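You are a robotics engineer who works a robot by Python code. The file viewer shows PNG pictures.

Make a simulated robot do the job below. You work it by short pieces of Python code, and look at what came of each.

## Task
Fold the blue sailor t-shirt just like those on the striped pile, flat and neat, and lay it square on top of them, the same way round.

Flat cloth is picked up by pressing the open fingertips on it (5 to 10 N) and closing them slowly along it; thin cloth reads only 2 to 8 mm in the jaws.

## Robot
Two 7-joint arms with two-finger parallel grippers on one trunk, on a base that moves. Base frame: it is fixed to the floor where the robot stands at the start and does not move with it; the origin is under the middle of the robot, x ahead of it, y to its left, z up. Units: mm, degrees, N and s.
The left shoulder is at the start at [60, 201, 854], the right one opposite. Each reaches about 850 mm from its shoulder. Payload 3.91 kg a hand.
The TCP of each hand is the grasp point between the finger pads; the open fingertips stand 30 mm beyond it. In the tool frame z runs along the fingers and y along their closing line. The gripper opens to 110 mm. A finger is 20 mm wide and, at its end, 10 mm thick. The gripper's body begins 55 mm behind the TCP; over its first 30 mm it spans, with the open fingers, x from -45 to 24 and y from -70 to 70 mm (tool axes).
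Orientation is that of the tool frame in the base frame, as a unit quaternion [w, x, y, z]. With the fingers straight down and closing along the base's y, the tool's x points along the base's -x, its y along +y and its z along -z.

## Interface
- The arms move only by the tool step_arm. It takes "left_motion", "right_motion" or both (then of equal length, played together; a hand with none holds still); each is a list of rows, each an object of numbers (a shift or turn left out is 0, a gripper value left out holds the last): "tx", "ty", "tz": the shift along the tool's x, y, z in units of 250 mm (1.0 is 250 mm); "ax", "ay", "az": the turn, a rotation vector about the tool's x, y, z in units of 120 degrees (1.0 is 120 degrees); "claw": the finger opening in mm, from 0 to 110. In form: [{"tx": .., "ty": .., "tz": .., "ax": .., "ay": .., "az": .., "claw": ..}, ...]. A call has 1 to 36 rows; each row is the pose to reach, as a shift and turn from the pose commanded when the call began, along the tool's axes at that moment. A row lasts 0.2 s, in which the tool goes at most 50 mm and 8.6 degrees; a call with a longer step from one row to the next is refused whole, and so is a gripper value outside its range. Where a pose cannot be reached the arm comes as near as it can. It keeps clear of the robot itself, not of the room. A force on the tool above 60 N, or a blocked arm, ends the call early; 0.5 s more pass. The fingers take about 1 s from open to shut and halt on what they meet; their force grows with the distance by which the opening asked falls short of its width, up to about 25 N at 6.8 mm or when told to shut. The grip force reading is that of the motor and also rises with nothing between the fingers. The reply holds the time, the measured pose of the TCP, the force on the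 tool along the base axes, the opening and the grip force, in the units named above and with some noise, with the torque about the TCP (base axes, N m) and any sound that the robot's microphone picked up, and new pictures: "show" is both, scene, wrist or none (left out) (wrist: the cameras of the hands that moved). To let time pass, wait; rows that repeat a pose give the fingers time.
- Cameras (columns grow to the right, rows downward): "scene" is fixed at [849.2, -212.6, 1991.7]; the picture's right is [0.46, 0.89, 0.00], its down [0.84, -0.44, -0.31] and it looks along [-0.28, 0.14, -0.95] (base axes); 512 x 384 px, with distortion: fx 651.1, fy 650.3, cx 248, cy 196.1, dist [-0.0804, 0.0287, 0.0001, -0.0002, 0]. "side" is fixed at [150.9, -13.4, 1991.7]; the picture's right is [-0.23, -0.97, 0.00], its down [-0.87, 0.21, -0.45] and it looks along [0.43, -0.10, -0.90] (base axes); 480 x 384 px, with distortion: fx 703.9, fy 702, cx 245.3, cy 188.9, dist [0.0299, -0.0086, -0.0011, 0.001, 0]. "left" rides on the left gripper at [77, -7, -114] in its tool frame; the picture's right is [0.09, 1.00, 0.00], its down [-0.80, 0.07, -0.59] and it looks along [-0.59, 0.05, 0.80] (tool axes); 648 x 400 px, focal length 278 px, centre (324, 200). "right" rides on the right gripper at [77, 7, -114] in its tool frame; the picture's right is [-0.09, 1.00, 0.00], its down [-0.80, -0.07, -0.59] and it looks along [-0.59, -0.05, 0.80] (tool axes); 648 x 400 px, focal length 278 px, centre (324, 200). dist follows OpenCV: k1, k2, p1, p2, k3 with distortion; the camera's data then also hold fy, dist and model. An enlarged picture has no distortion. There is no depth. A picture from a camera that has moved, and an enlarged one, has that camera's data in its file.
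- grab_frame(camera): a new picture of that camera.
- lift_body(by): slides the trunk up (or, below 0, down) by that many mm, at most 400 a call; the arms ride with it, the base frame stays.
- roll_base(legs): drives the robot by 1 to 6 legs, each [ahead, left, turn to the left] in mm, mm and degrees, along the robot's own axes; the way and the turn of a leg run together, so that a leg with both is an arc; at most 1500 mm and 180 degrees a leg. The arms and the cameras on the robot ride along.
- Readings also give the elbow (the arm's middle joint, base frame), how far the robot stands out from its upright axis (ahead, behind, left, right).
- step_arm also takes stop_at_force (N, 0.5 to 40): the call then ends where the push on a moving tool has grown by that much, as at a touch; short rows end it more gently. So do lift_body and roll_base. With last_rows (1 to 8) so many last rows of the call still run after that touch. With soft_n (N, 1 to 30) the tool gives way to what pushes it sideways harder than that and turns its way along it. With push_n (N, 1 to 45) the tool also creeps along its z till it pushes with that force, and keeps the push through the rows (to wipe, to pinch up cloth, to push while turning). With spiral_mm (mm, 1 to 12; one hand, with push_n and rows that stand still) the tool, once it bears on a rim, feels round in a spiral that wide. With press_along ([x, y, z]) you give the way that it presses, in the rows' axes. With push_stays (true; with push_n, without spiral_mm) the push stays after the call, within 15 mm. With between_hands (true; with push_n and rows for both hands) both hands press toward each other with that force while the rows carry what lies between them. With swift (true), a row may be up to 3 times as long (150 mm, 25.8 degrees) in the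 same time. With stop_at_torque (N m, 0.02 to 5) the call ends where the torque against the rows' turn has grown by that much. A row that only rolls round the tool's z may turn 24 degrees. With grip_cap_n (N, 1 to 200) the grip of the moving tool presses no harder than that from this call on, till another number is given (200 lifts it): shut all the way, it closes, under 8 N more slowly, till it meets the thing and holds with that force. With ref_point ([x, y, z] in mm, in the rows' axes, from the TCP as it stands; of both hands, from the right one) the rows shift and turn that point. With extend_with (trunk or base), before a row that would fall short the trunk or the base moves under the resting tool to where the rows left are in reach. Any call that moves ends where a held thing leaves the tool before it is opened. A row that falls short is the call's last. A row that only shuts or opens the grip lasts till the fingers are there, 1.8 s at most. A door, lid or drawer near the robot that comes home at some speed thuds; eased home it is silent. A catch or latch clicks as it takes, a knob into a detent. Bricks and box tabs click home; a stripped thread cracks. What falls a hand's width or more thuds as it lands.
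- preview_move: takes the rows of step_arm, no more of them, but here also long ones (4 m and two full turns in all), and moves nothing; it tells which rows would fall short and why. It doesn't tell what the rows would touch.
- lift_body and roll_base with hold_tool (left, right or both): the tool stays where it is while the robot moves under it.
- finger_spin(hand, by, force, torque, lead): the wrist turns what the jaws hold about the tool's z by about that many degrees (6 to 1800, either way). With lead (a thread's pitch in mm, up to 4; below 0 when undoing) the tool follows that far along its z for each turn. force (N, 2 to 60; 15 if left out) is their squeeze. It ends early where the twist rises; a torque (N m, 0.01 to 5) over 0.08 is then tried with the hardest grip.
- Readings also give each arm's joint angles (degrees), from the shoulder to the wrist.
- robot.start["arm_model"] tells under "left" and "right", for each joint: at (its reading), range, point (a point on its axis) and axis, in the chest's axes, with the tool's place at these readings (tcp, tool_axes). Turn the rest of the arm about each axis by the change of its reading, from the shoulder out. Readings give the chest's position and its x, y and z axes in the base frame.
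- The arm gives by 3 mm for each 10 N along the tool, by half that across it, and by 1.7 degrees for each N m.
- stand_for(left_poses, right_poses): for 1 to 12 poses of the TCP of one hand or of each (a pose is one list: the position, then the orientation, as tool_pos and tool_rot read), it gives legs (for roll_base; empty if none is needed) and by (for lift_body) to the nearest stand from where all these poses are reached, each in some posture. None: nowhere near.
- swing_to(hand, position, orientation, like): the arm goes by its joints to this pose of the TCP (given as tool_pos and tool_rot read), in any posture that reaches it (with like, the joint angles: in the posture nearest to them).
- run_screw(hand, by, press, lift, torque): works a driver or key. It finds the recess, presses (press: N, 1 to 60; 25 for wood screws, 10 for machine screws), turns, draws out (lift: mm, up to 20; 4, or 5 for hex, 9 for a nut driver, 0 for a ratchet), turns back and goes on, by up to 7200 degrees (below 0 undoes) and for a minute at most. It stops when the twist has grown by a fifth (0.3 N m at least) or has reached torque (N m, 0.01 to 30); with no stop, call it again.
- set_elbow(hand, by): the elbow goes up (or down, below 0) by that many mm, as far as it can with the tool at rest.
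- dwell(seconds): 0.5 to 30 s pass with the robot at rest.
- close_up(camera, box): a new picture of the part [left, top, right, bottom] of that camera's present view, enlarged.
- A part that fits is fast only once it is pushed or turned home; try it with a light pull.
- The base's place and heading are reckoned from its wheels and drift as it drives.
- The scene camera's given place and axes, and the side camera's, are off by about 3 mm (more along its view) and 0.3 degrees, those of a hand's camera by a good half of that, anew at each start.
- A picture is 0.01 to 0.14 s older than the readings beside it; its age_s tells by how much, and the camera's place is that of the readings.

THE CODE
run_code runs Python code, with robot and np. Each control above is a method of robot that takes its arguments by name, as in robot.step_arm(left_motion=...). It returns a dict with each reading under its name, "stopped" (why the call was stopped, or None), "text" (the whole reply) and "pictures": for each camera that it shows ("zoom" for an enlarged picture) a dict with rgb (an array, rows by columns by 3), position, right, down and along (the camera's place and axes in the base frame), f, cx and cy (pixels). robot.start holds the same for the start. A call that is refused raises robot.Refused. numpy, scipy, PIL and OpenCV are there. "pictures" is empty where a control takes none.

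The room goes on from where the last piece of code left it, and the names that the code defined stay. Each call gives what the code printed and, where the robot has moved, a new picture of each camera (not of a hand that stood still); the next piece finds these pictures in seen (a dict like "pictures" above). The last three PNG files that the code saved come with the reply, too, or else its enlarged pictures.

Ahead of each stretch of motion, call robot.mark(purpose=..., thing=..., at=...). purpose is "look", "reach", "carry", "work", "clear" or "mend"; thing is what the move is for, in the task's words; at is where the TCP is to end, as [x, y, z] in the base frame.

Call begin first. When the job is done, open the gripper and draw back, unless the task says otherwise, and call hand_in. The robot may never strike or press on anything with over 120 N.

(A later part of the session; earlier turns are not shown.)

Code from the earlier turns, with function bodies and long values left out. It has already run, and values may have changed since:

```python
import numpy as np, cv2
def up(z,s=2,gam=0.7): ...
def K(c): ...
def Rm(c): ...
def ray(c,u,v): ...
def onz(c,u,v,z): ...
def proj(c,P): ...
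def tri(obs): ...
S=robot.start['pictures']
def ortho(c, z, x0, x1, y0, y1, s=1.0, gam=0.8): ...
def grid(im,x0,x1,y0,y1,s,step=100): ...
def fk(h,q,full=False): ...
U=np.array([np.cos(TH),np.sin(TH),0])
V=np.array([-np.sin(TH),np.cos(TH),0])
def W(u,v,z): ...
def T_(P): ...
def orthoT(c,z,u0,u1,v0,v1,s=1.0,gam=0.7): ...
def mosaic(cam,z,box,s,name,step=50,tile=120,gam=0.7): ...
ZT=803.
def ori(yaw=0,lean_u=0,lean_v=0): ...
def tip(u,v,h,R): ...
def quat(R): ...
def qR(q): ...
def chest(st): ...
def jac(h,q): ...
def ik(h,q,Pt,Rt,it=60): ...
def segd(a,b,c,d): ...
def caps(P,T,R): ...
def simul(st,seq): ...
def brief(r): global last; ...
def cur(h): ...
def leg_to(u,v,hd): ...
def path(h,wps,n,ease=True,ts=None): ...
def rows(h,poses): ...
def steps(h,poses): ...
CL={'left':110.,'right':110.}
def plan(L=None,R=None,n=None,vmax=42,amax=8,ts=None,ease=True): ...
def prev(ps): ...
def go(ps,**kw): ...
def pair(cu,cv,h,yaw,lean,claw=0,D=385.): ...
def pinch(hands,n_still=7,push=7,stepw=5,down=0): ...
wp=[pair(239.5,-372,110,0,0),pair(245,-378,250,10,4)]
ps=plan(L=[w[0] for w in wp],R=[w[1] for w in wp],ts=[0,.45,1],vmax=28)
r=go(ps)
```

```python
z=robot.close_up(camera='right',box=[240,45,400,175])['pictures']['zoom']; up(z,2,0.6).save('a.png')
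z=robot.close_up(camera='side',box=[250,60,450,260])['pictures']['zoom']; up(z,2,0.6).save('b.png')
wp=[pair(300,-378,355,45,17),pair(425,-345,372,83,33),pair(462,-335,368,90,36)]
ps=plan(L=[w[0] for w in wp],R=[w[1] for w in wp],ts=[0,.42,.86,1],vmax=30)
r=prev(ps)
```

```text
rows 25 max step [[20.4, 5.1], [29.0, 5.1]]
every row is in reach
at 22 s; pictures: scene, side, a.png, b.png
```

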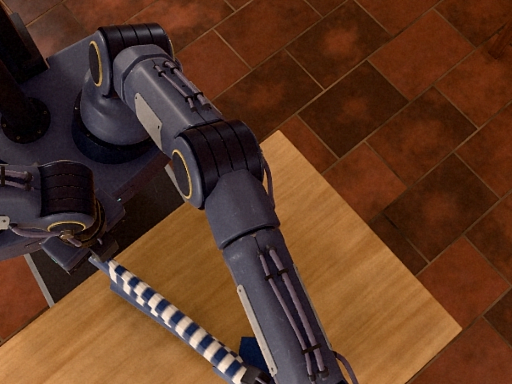

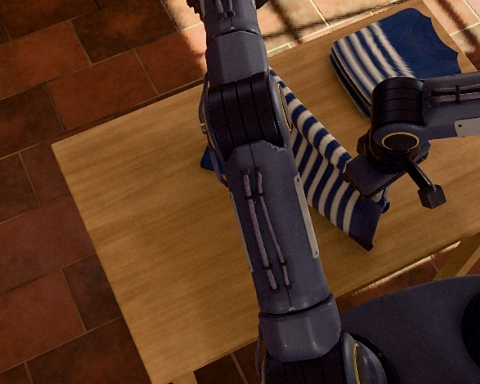

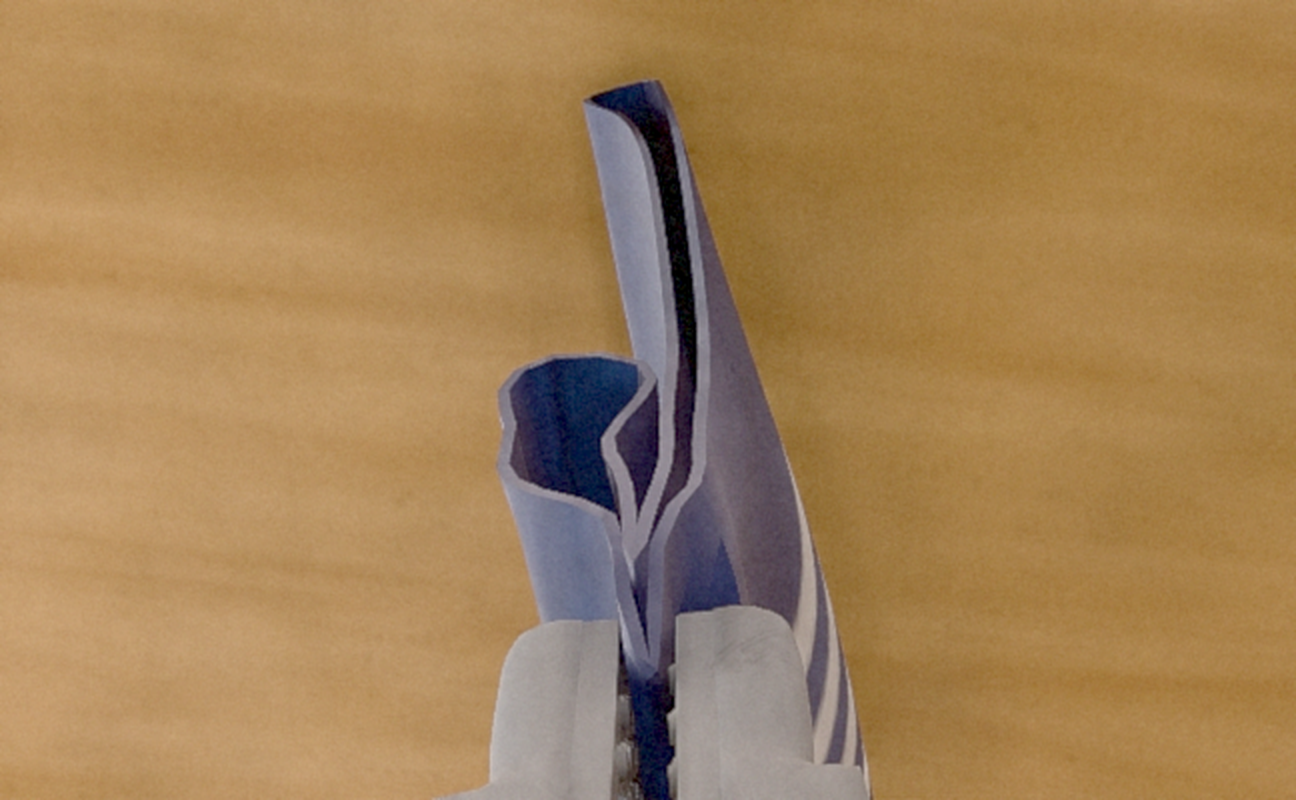

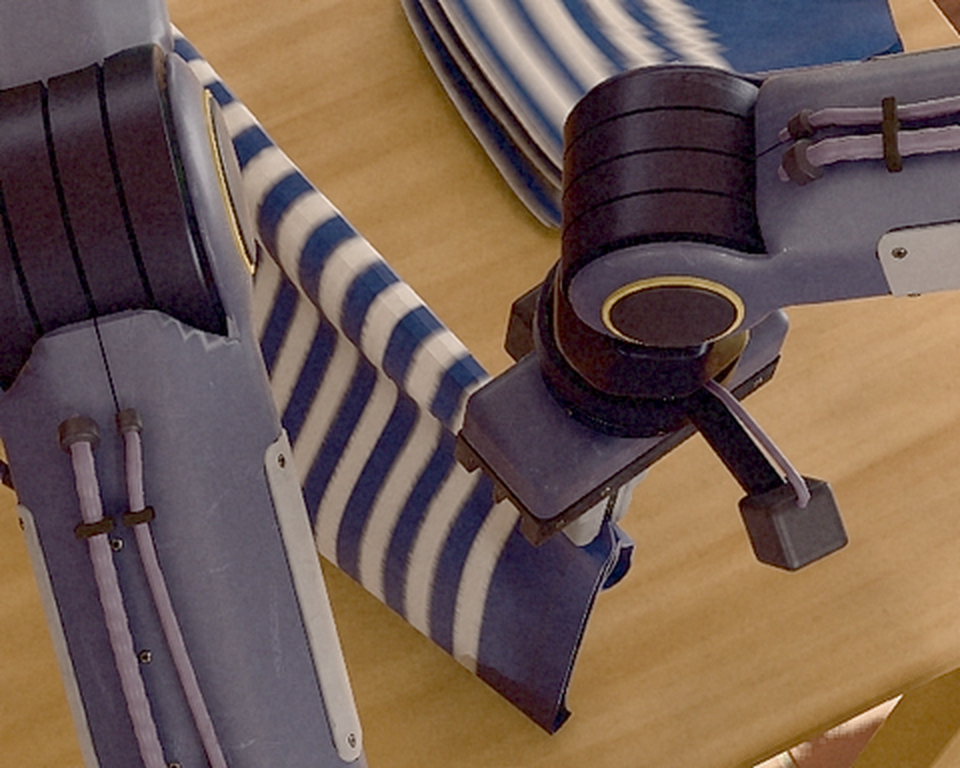

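```python
r=go(ps)
```

```text
t 28.0 stopped None
  left tipT [ 462.2 -142.5  368.5] zT [0.59 0.  ] F [0.4, -0.9, 0.6] w 3.7 g 24.6 q [-13, 28, -24, 66, -9, 49, 90] elb [  10. -142. 1390.]
  right tipT [ 461.3 -527.2  367.9] zT [ 0.58 -0.  ] F [-0.2, 0.5, -0.4] w 3.4 g 25.5 q [-13, 49, 25, 47, -51, 64, -64] elb [  35. -646. 1324.]
at 28 s; pictures: scene, right, left, side
```

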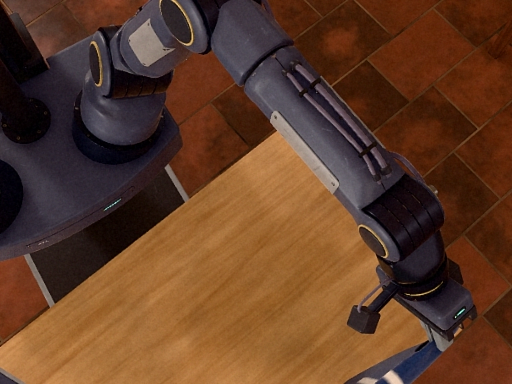

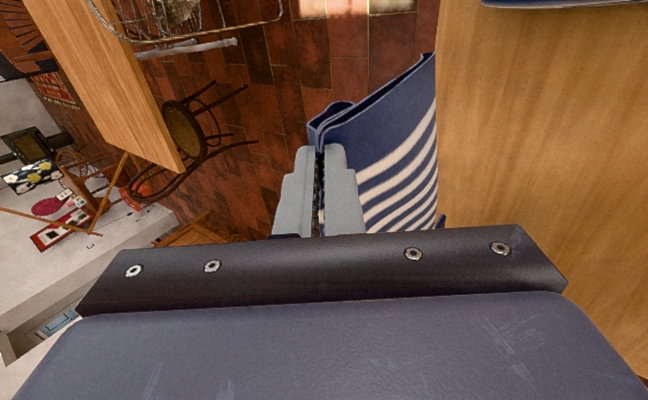

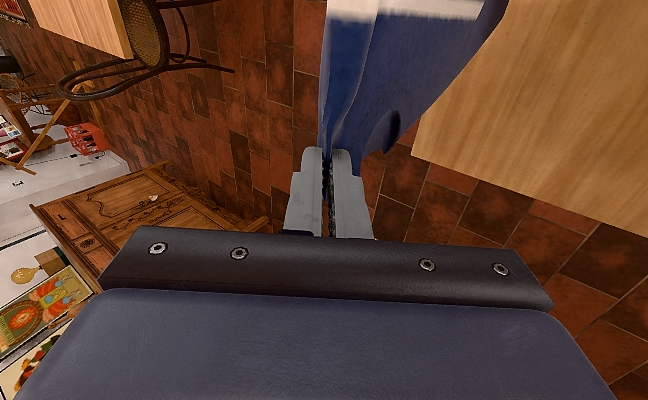

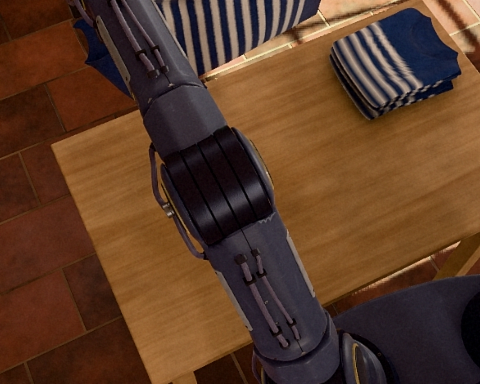

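```python
wp=[pair(455,-335,335,90,36),pair(292,-335,180,90,33),pair(160,-335,45,90,30),pair(130,-335,10,90,28)]
ps=plan(L=[w[0] for w in wp],R=[w[1] for w in wp],ts=[0,.08,.5,.88,1],vmax=24)
r=prev(ps)
if 'every row' in r['text']: r=go(ps)
```

```text
rows 31 max step [[23.8, 0.5], [24.0, 0.5]]
every row is in reach
t 35.9 stopped None
  left tipT [ 129.5 -142.8   10.5] zT [0.47 0.  ] F [0.6, 0.0, 0.2] w 3.7 g 24.5 q [-9, 49, -42, 146, -21, -45, 101] elb [ 104. -187. 1318.]
  right tipT [ 132.2 -528.1    8.2] zT [0.48 0.  ] F [0.2, 0.7, 0.9] w 3.4 g 25.1 q [-4, 54, 12, 135, -139, 45, 47] elb [  56. -680. 1289.]
at 36 s; pictures: scene, right, left, side
```

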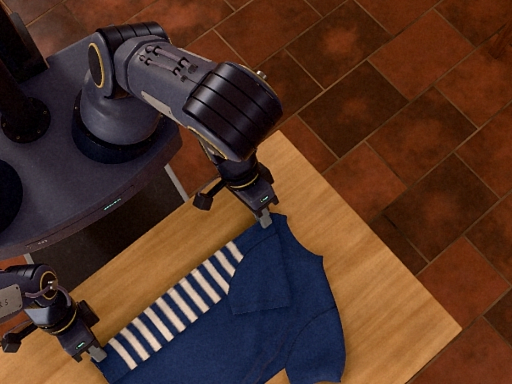

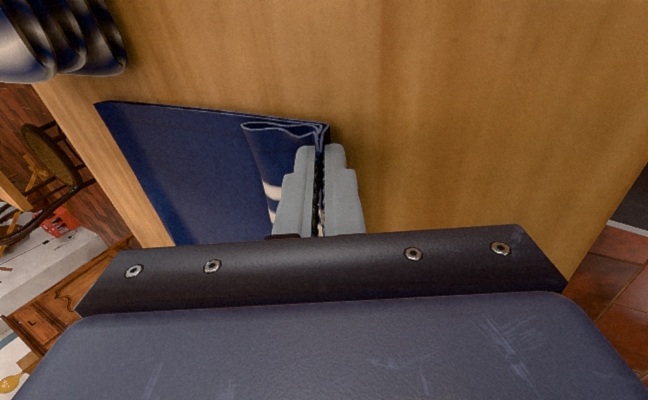

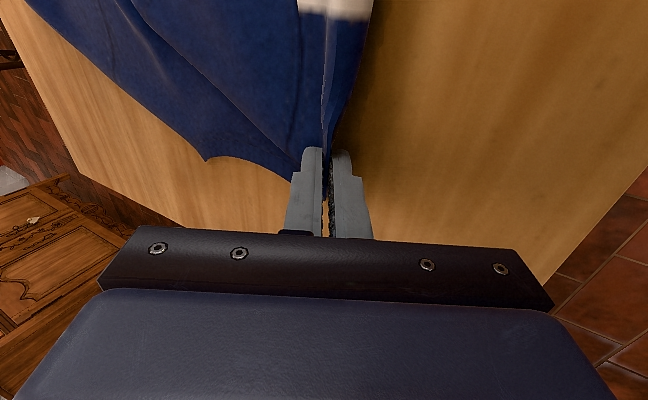

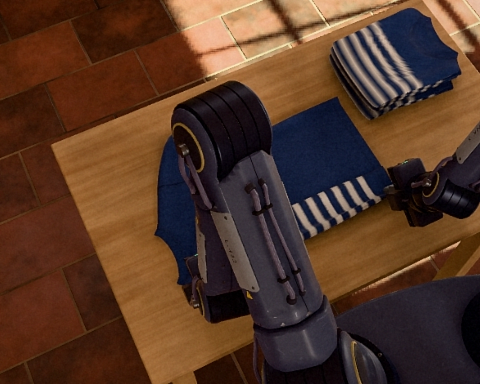

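```python
box=(40,520,-600,-60)
M1=mosaic('scene',806,box,2.2,'a.png',tile=128,gam=0.55)
M1s=mosaic('side',806,box,2.2,'b.png',tile=160,gam=0.55)
```

```text
at 36 s; pictures: a.png, b.png
```

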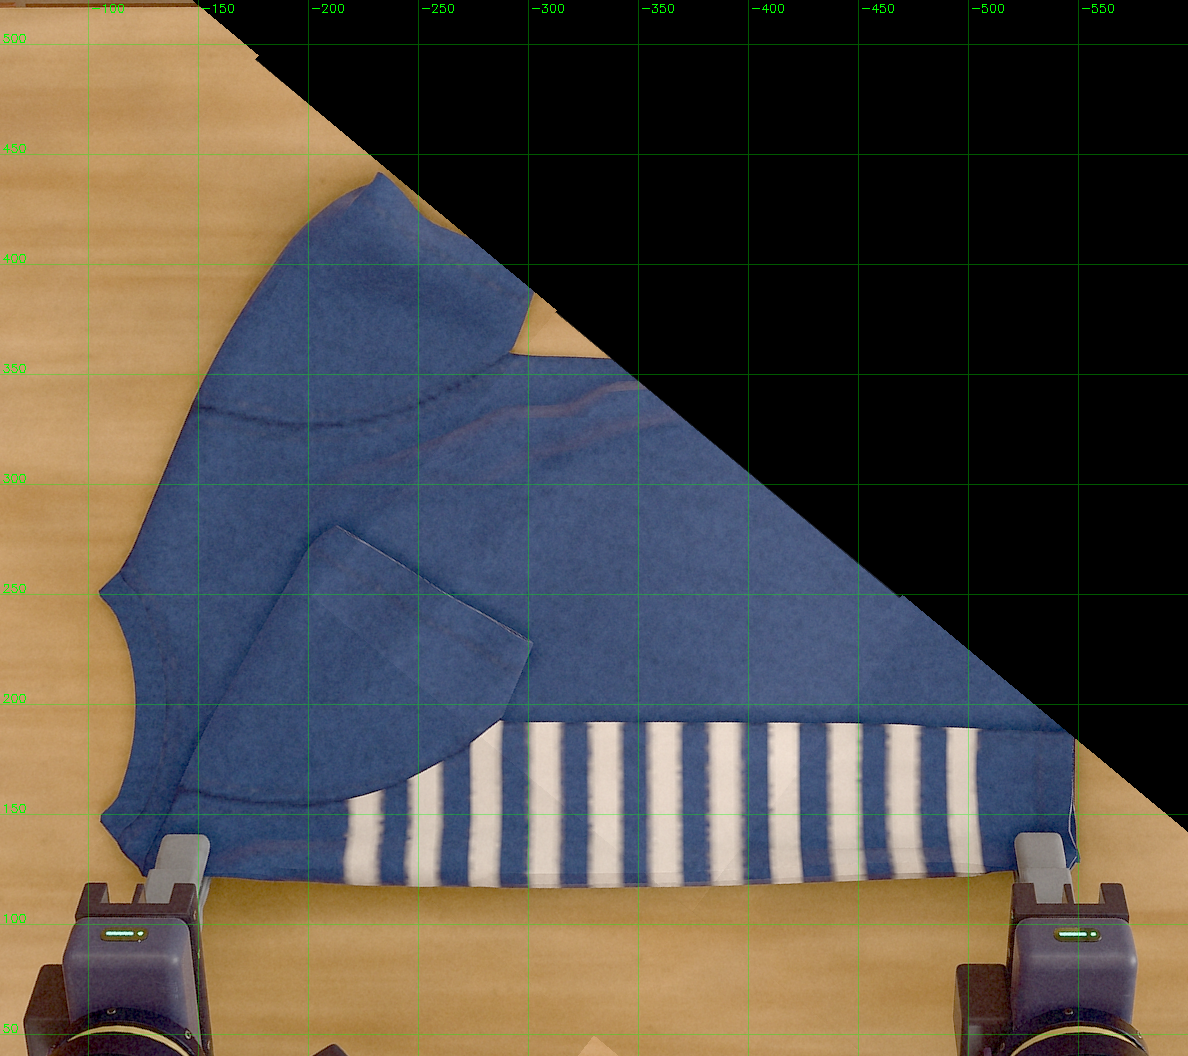

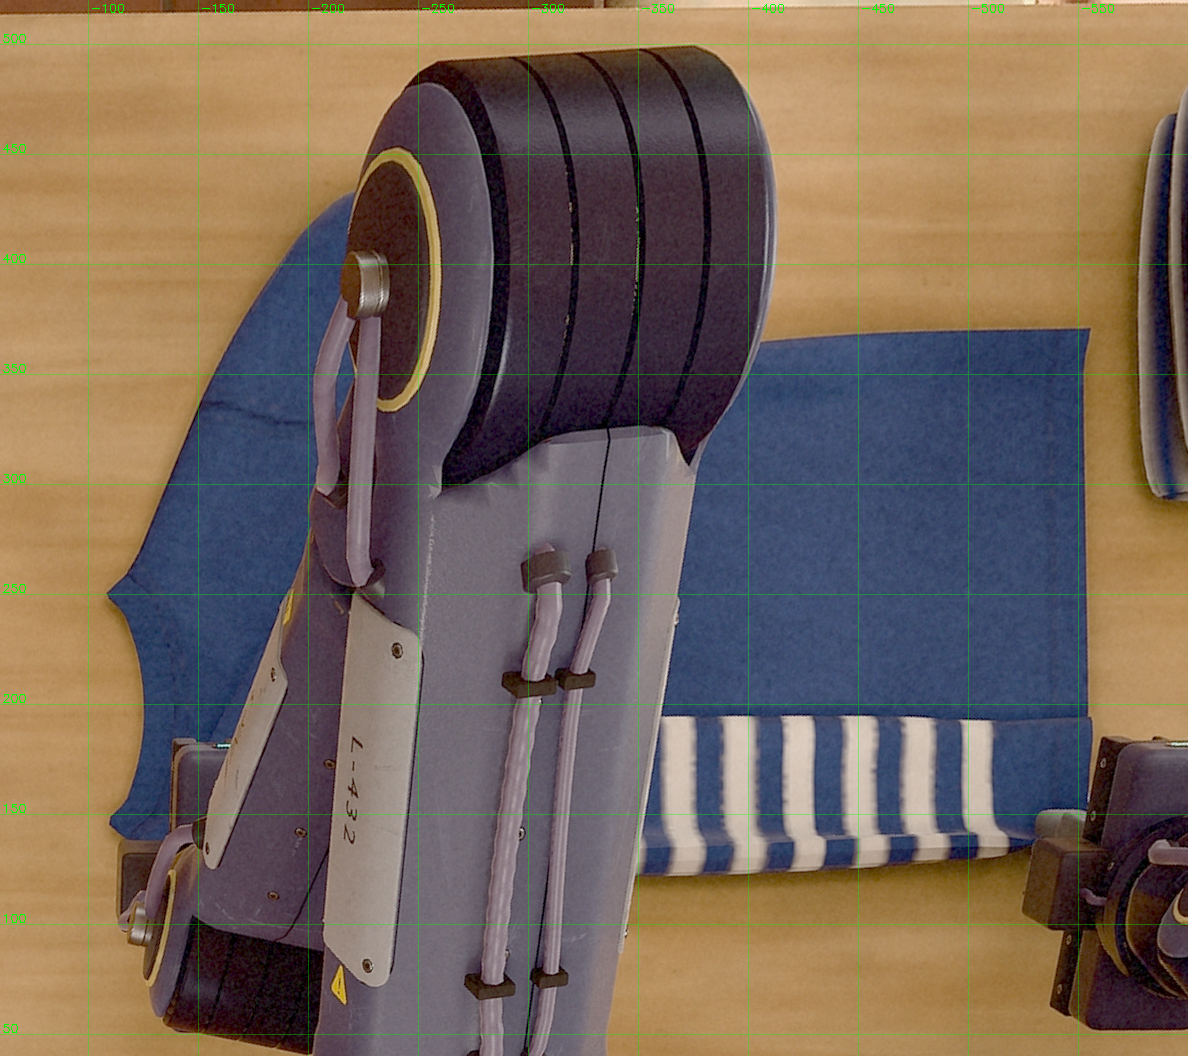

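```python
def Y(lean): return ori(90,lean,0)
robot.mark(purpose='clear',thing='blue sailor t-shirt',at=W(110,-143,ZT+75).round().tolist())
ps=plan(L=[(127,-142.8,17,Y(28),28),(125,-142.8,20,Y(28),30),(113,-142.8,48,Y(22),38)],R=[(129,-528,16,Y(28),28),(127,-528,19,Y(28),30),(113,-528,48,Y(22),38)],ts=[0,.4,.6,1],n=8,ease=False)
r=go(ps)
robot.mark(purpose='reach',thing='far sleeve and hem corner of the t-shirt',at=W(410,-250,ZT+30).round().tolist())
ps=plan(L=[(190,-170,85,Y(16),38),(380,-243,70,Y(0),38),(404,-250,35,Y(0),38)],R=[(180,-528,85,Y(16),38),(335,-530,70,Y(0),38),(353,-531,35,Y(0),38)],ts=[0,.28,.8,1],vmax=40)
r=prev(ps)
if 'every row' in r['text']: r=go(ps)
```

```text
rows 8 max step [[13.3, 2.9], [14.0, 2.9]]
t 38.5 stopped None
  left tipT [ 112.4 -143.    47.9] zT [ 0.37 -0.01] F [0.3, -0.3, 0.4] w 38.8 g 0.1 q [-16, 33, -46, 147, -27, -24, 103] elb [  31. -168. 1381.]
  right tipT [ 113.4 -527.7   48.1] zT [ 0.37 -0.  ] F [0.0, 0.0, -0.3] w 38.8 g 0.1 q [-11, 42, 9, 136, -117, 32, 32] elb [   4. -666. 1349.]
rows 16 max step [[37.8, 3.2], [29.4, 3.2]]
every row is in reach
t 41.9 stopped None
  left tipT [ 405.3 -248.9   36.3] zT [0.01 0.  ] F [0.4, 0.1, 0.4] w 38.8 g 0.1 q [-5, 62, -16, 63, -7, 55, 100] elb [ 148. -206. 1254.]
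  right tipT [ 352.3 -531.1   34.7] zT [-0.  0.] F [-0.1, -0.3, 0.1] w 38.8 g 0.0 q [-3, 70, 20, 61, -44, 64, -62] elb [ 101. -660. 1213.]
at 42 s; pictures: scene, right, left, side
```

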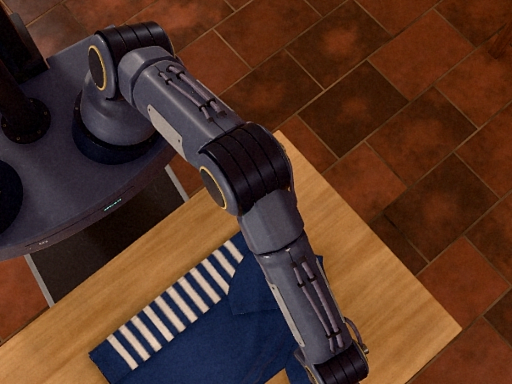

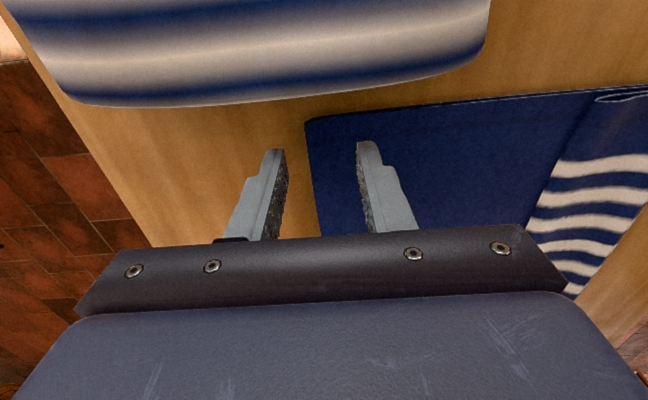

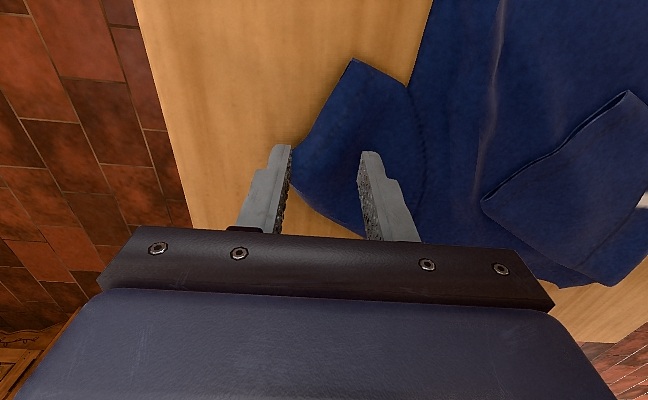

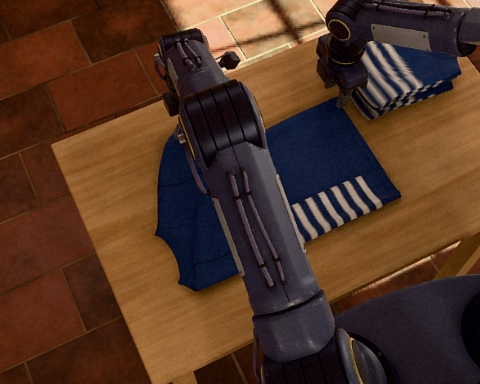

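```python
box=(60,480,-600,-60)
a=mosaic('scene',805,box,2.0,'a.png',tile=128,gam=0.55)
b=mosaic('left',805,(80,480,-400,-60),2.5,'b.png',tile=216,gam=0.55)
c=mosaic('right',805,(80,480,-620,-350),2.5,'c.png',tile=216,gam=0.55)
```

```text
at 42 s; pictures: a.png, b.png, c.png
```

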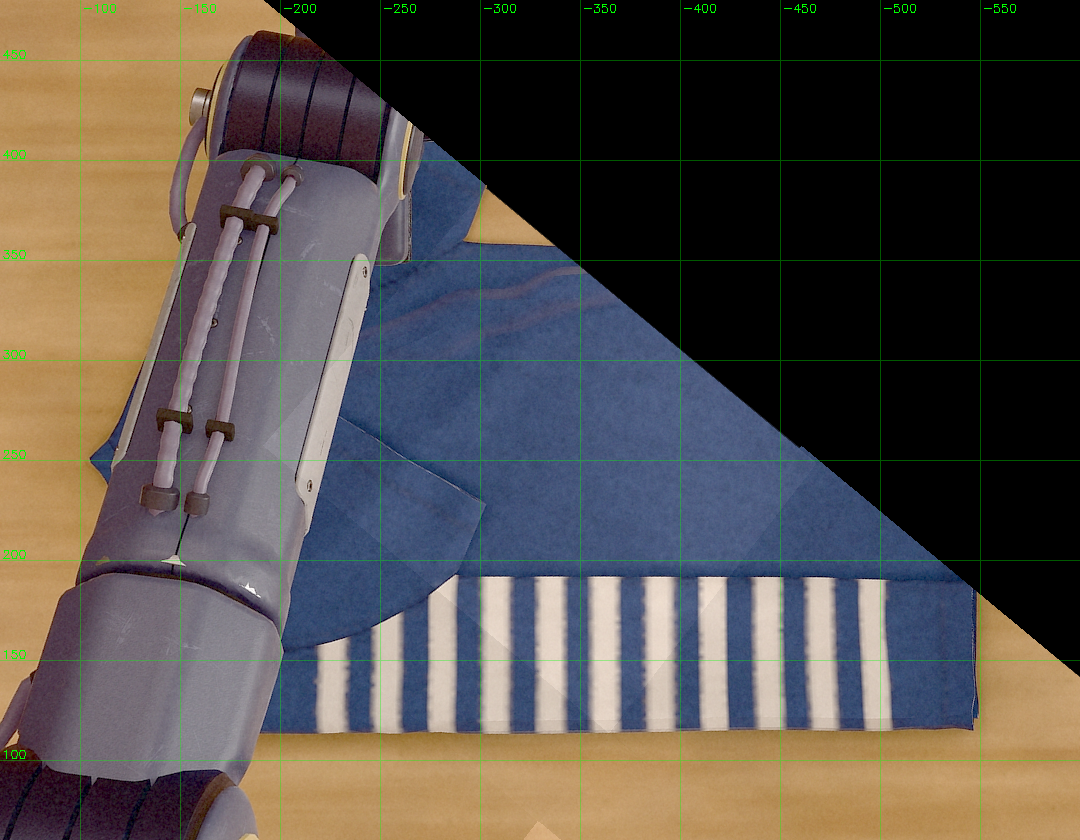

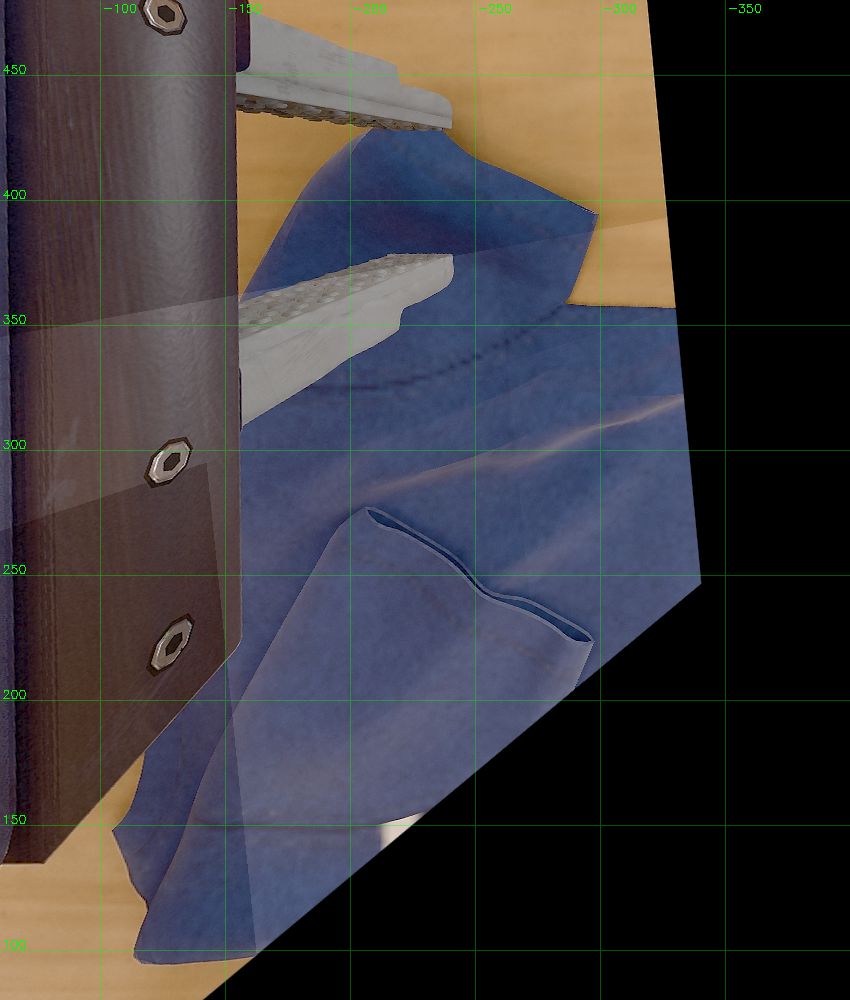

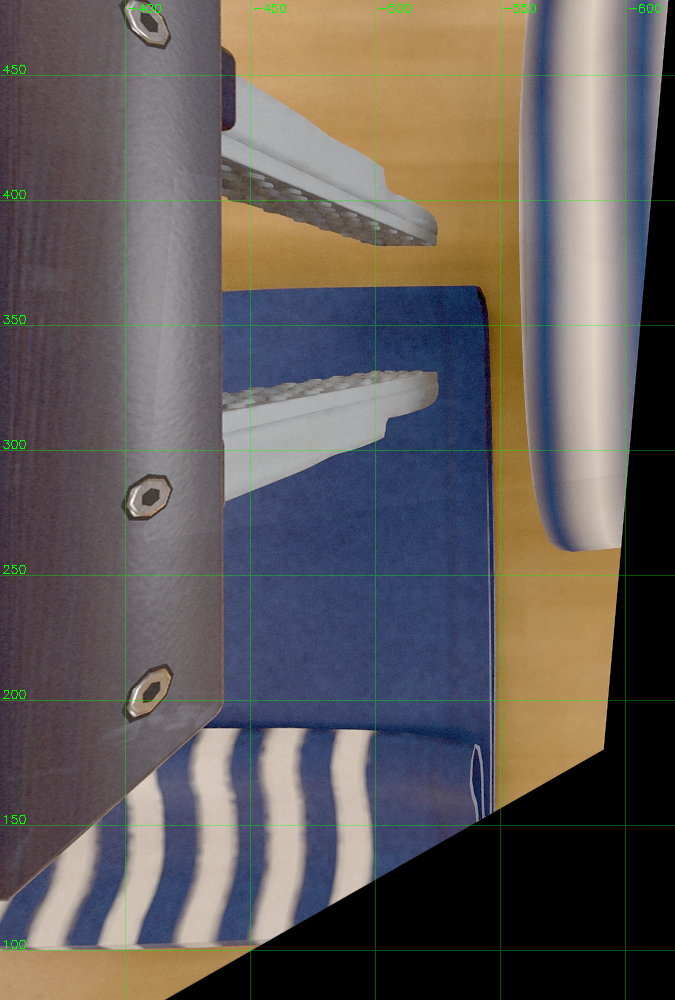

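```python
def pinch2(tg,push=7,n_move=4,n_still=6,stepw=5,shift=None):
    """tg: hand -> (u,v,h,R); shift: hand -> (du,dv) made while closing"""
    ps={}
    w0=max(CL[h] for h in tg); k=int(np.ceil(w0/stepw))
    for h,(u,v,hh,R) in tg.items():
        p=path(h,[(u,v,hh,R,CL[h])],n_move); p+=[p[-1]]*n_still
        s=np.zeros(3) if not shift else shift[h][0]*U+shift[h][1]*V
        P,Rr,_=p[-1]
        p+=[(P+s*(i+1)/k,Rr,round(CL[h]*(1-(i+1)/k),1)) for i in range(k)]; p+=[p[-1]]*2
        ps[h]=p
    return go(ps,push_n=push)
r=pinch2({'left':(409,-243,14,Y(0)),'right':(350,-529,13,Y(0))})
```

```text
t 48.5 stopped None
  left tipT [ 409.2 -243.1   -0.7] zT [0. 0.] F [0.0, -0.3, 8.4] w 3.7 g 25.1 q [-3, 67, -16, 60, -7, 53, 99] elb [ 160. -205. 1226.]
  right tipT [ 350.6 -528.9   -0.7] zT [0. 0.] F [-0.6, 0.0, 5.5] w 2.5 g 25.1 q [-2, 73, 19, 60, -45, 60, -62] elb [ 109. -656. 1193.]
at 49 s; pictures: scene, right, left, side
```

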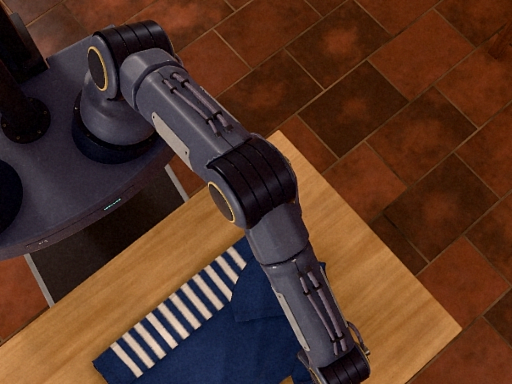

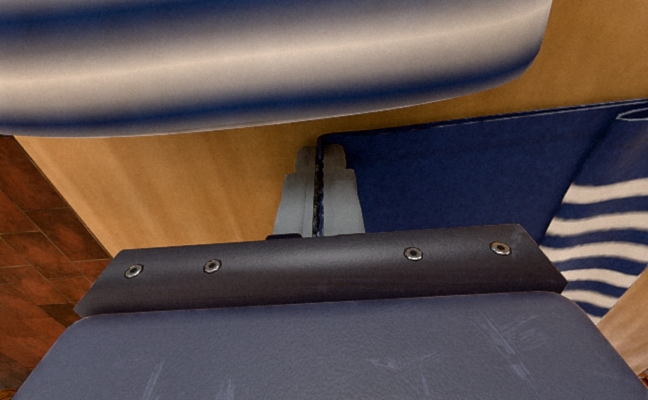

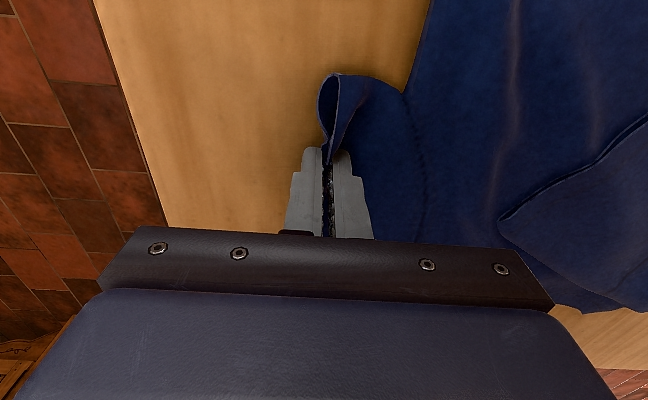

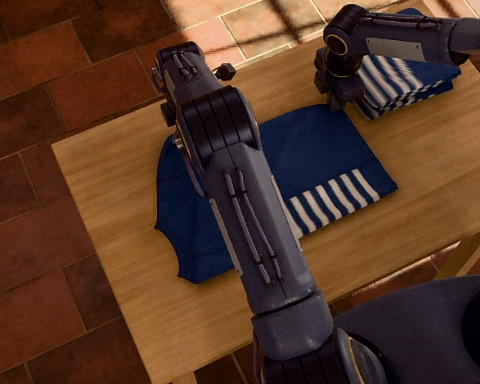

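```python
a=mosaic('side',805,box,2.0,'a.png',tile=160,gam=0.55)
z=robot.close_up(camera='right',box=[260,100,400,210])['pictures']['zoom']; up(z,2,0.45).save('b.png')
z=robot.close_up(camera='left',box=[260,55,440,200])['pictures']['zoom']; up(z,2,0.45).save('c.png')
for p in [(93,361),(200,271),(243,237)]: print(T_(onz(seen['scene'],*p,806)).round())
```

```text
[ 133. -548.  806.]
[ 127. -298.  806.]
[ 128. -195.  806.]
at 49 s; pictures: a.png, b.png, c.png
```

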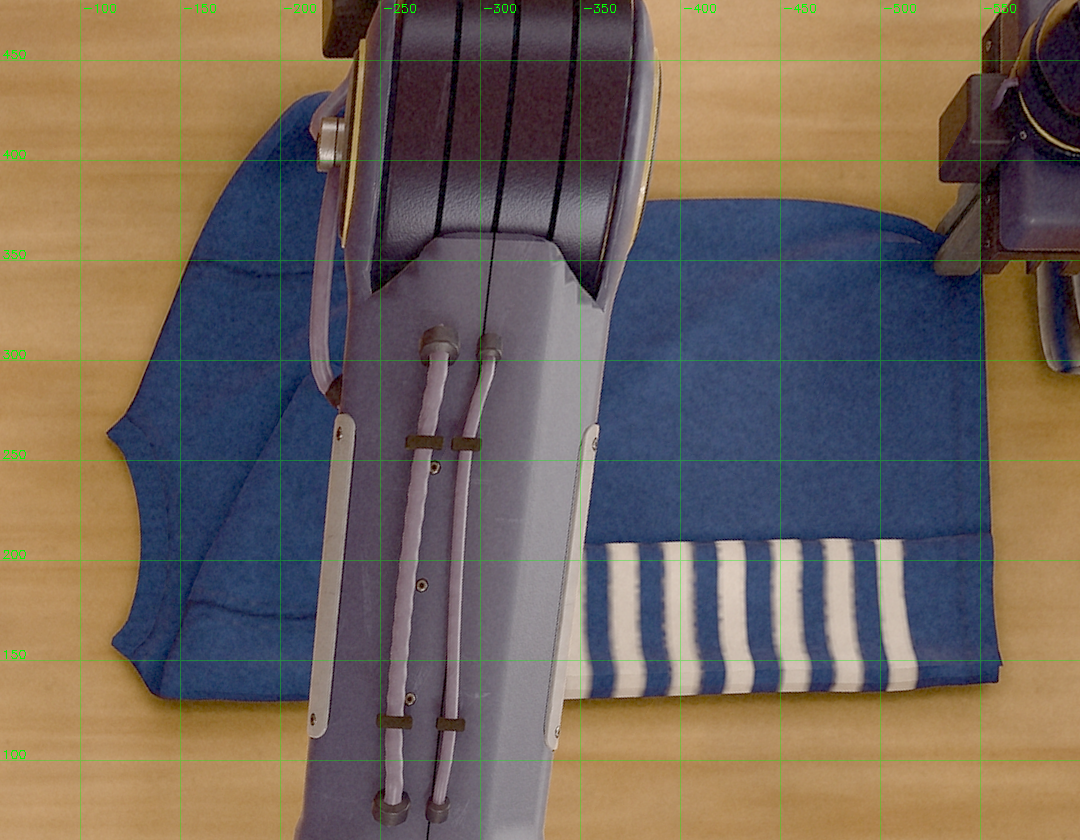

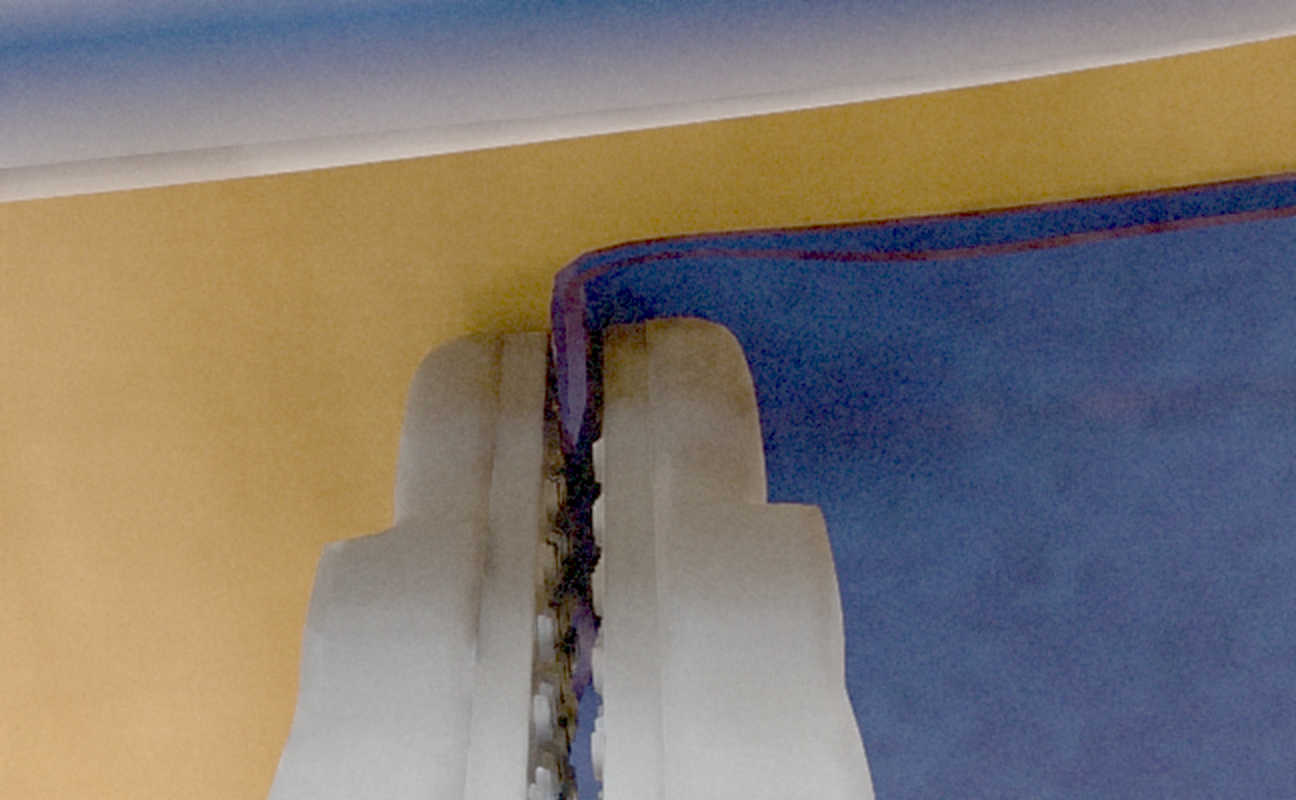

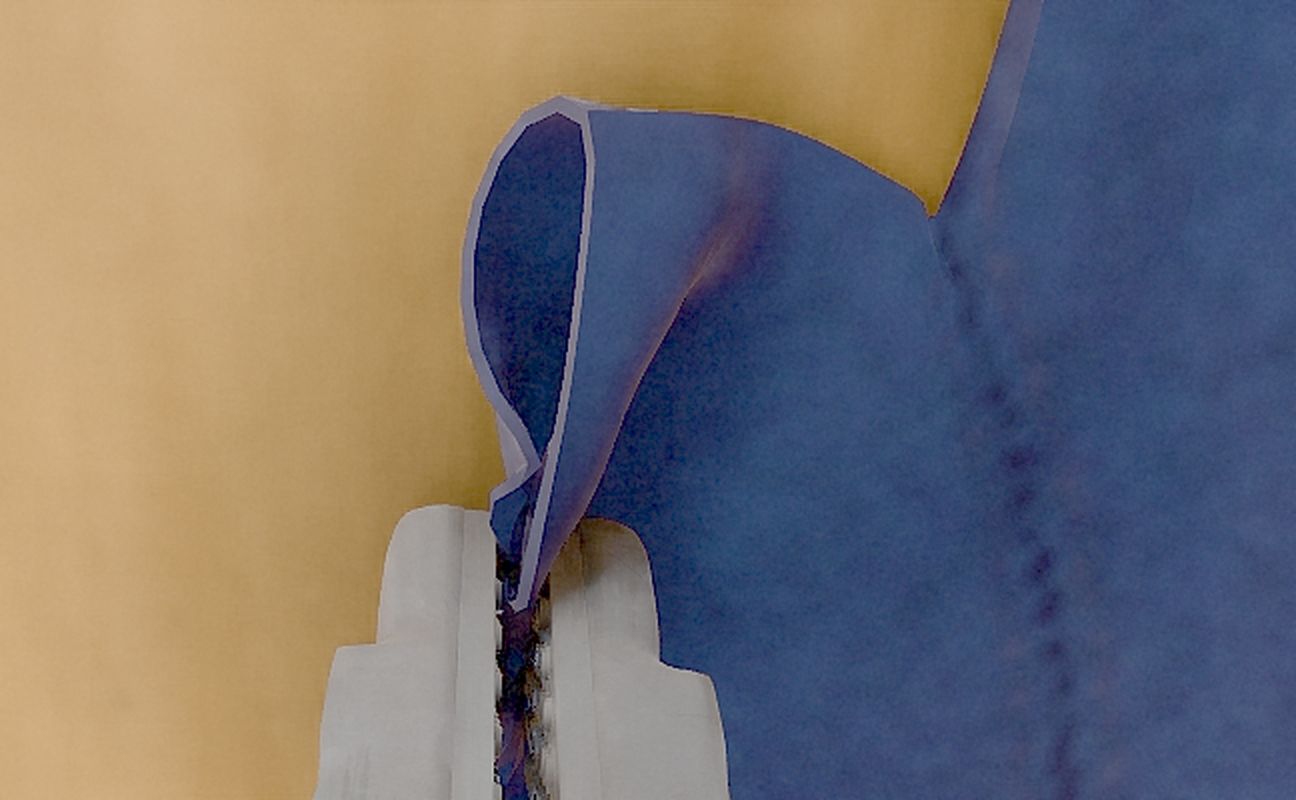

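```python
robot.mark(purpose='work',thing='second side of the t-shirt',at=W(185,-243,ZT+45).round().tolist())
def arc(u0,u1,v,hp,h1,lean1,n=6):
    out=[]
    for i in range(1,n+1):
        a=np.pi*i/n; s=(1-np.cos(a))/2
        out.append((u0+(u1-u0)*s,v,hp*np.sin(a)+h1*s,Y(lean1*min(1,i/(n-1))),0))
    return out
ps=plan(L=arc(409,205,-243,85,24,40),R=arc(350.5,277,-529,30,22,40),n=20)
r=prev(ps)
if 'every row' in r['text']: r=go(ps)
```

```text
rows 20 max step [[22.3, 3.9], [9.3, 3.9]]
every row is in reach
t 53.5 stopped None
  left tipT [ 204.8 -242.    20. ] zT [ 0.64 -0.  ] F [0.1, -0.3, 0.5] w 3.4 g 24.5 q [-38, 65, -42, 139, -1, -48, 119] elb [  71. -352. 1295.]
  right tipT [ 276.7 -529.    18.4] zT [0.64 0.  ] F [-0.3, 0.1, -0.2] w 2.5 g 24.9 q [-6, 58, 7, 115, -144, 38, 45] elb [  67. -663. 1279.]
at 54 s; pictures: scene, right, left, side
```

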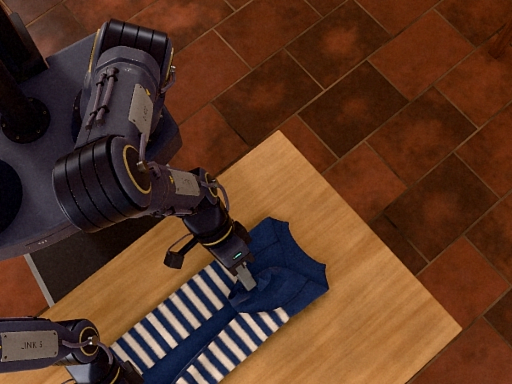

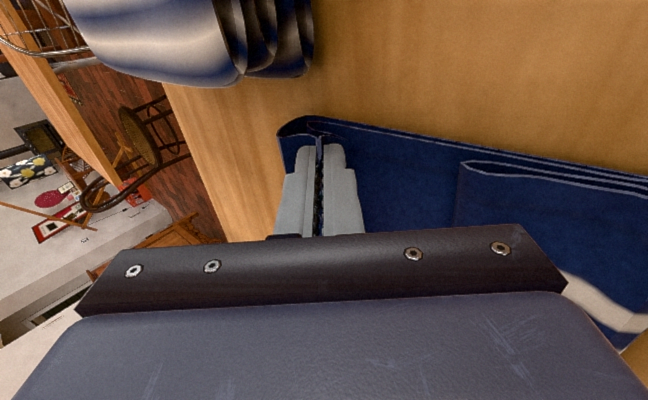

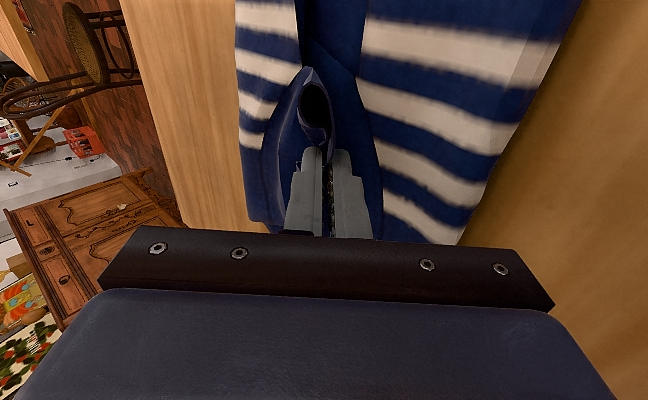

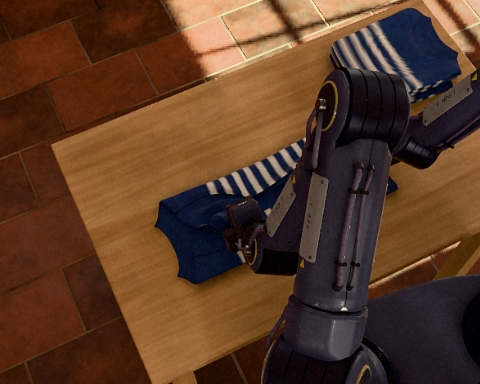

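```python
box=(80,380,-600,-60)
a=mosaic('scene',808,box,2.4,'a.png',tile=128,gam=0.55)
a=mosaic('side',808,box,2.4,'b.png',tile=160,gam=0.55)
z=robot.close_up(camera='right',box=[260,95,420,200])['pictures']['zoom']; up(z,2,0.45).save('c.png')
```

```text
at 54 s; pictures: a.png, b.png, c.png
```

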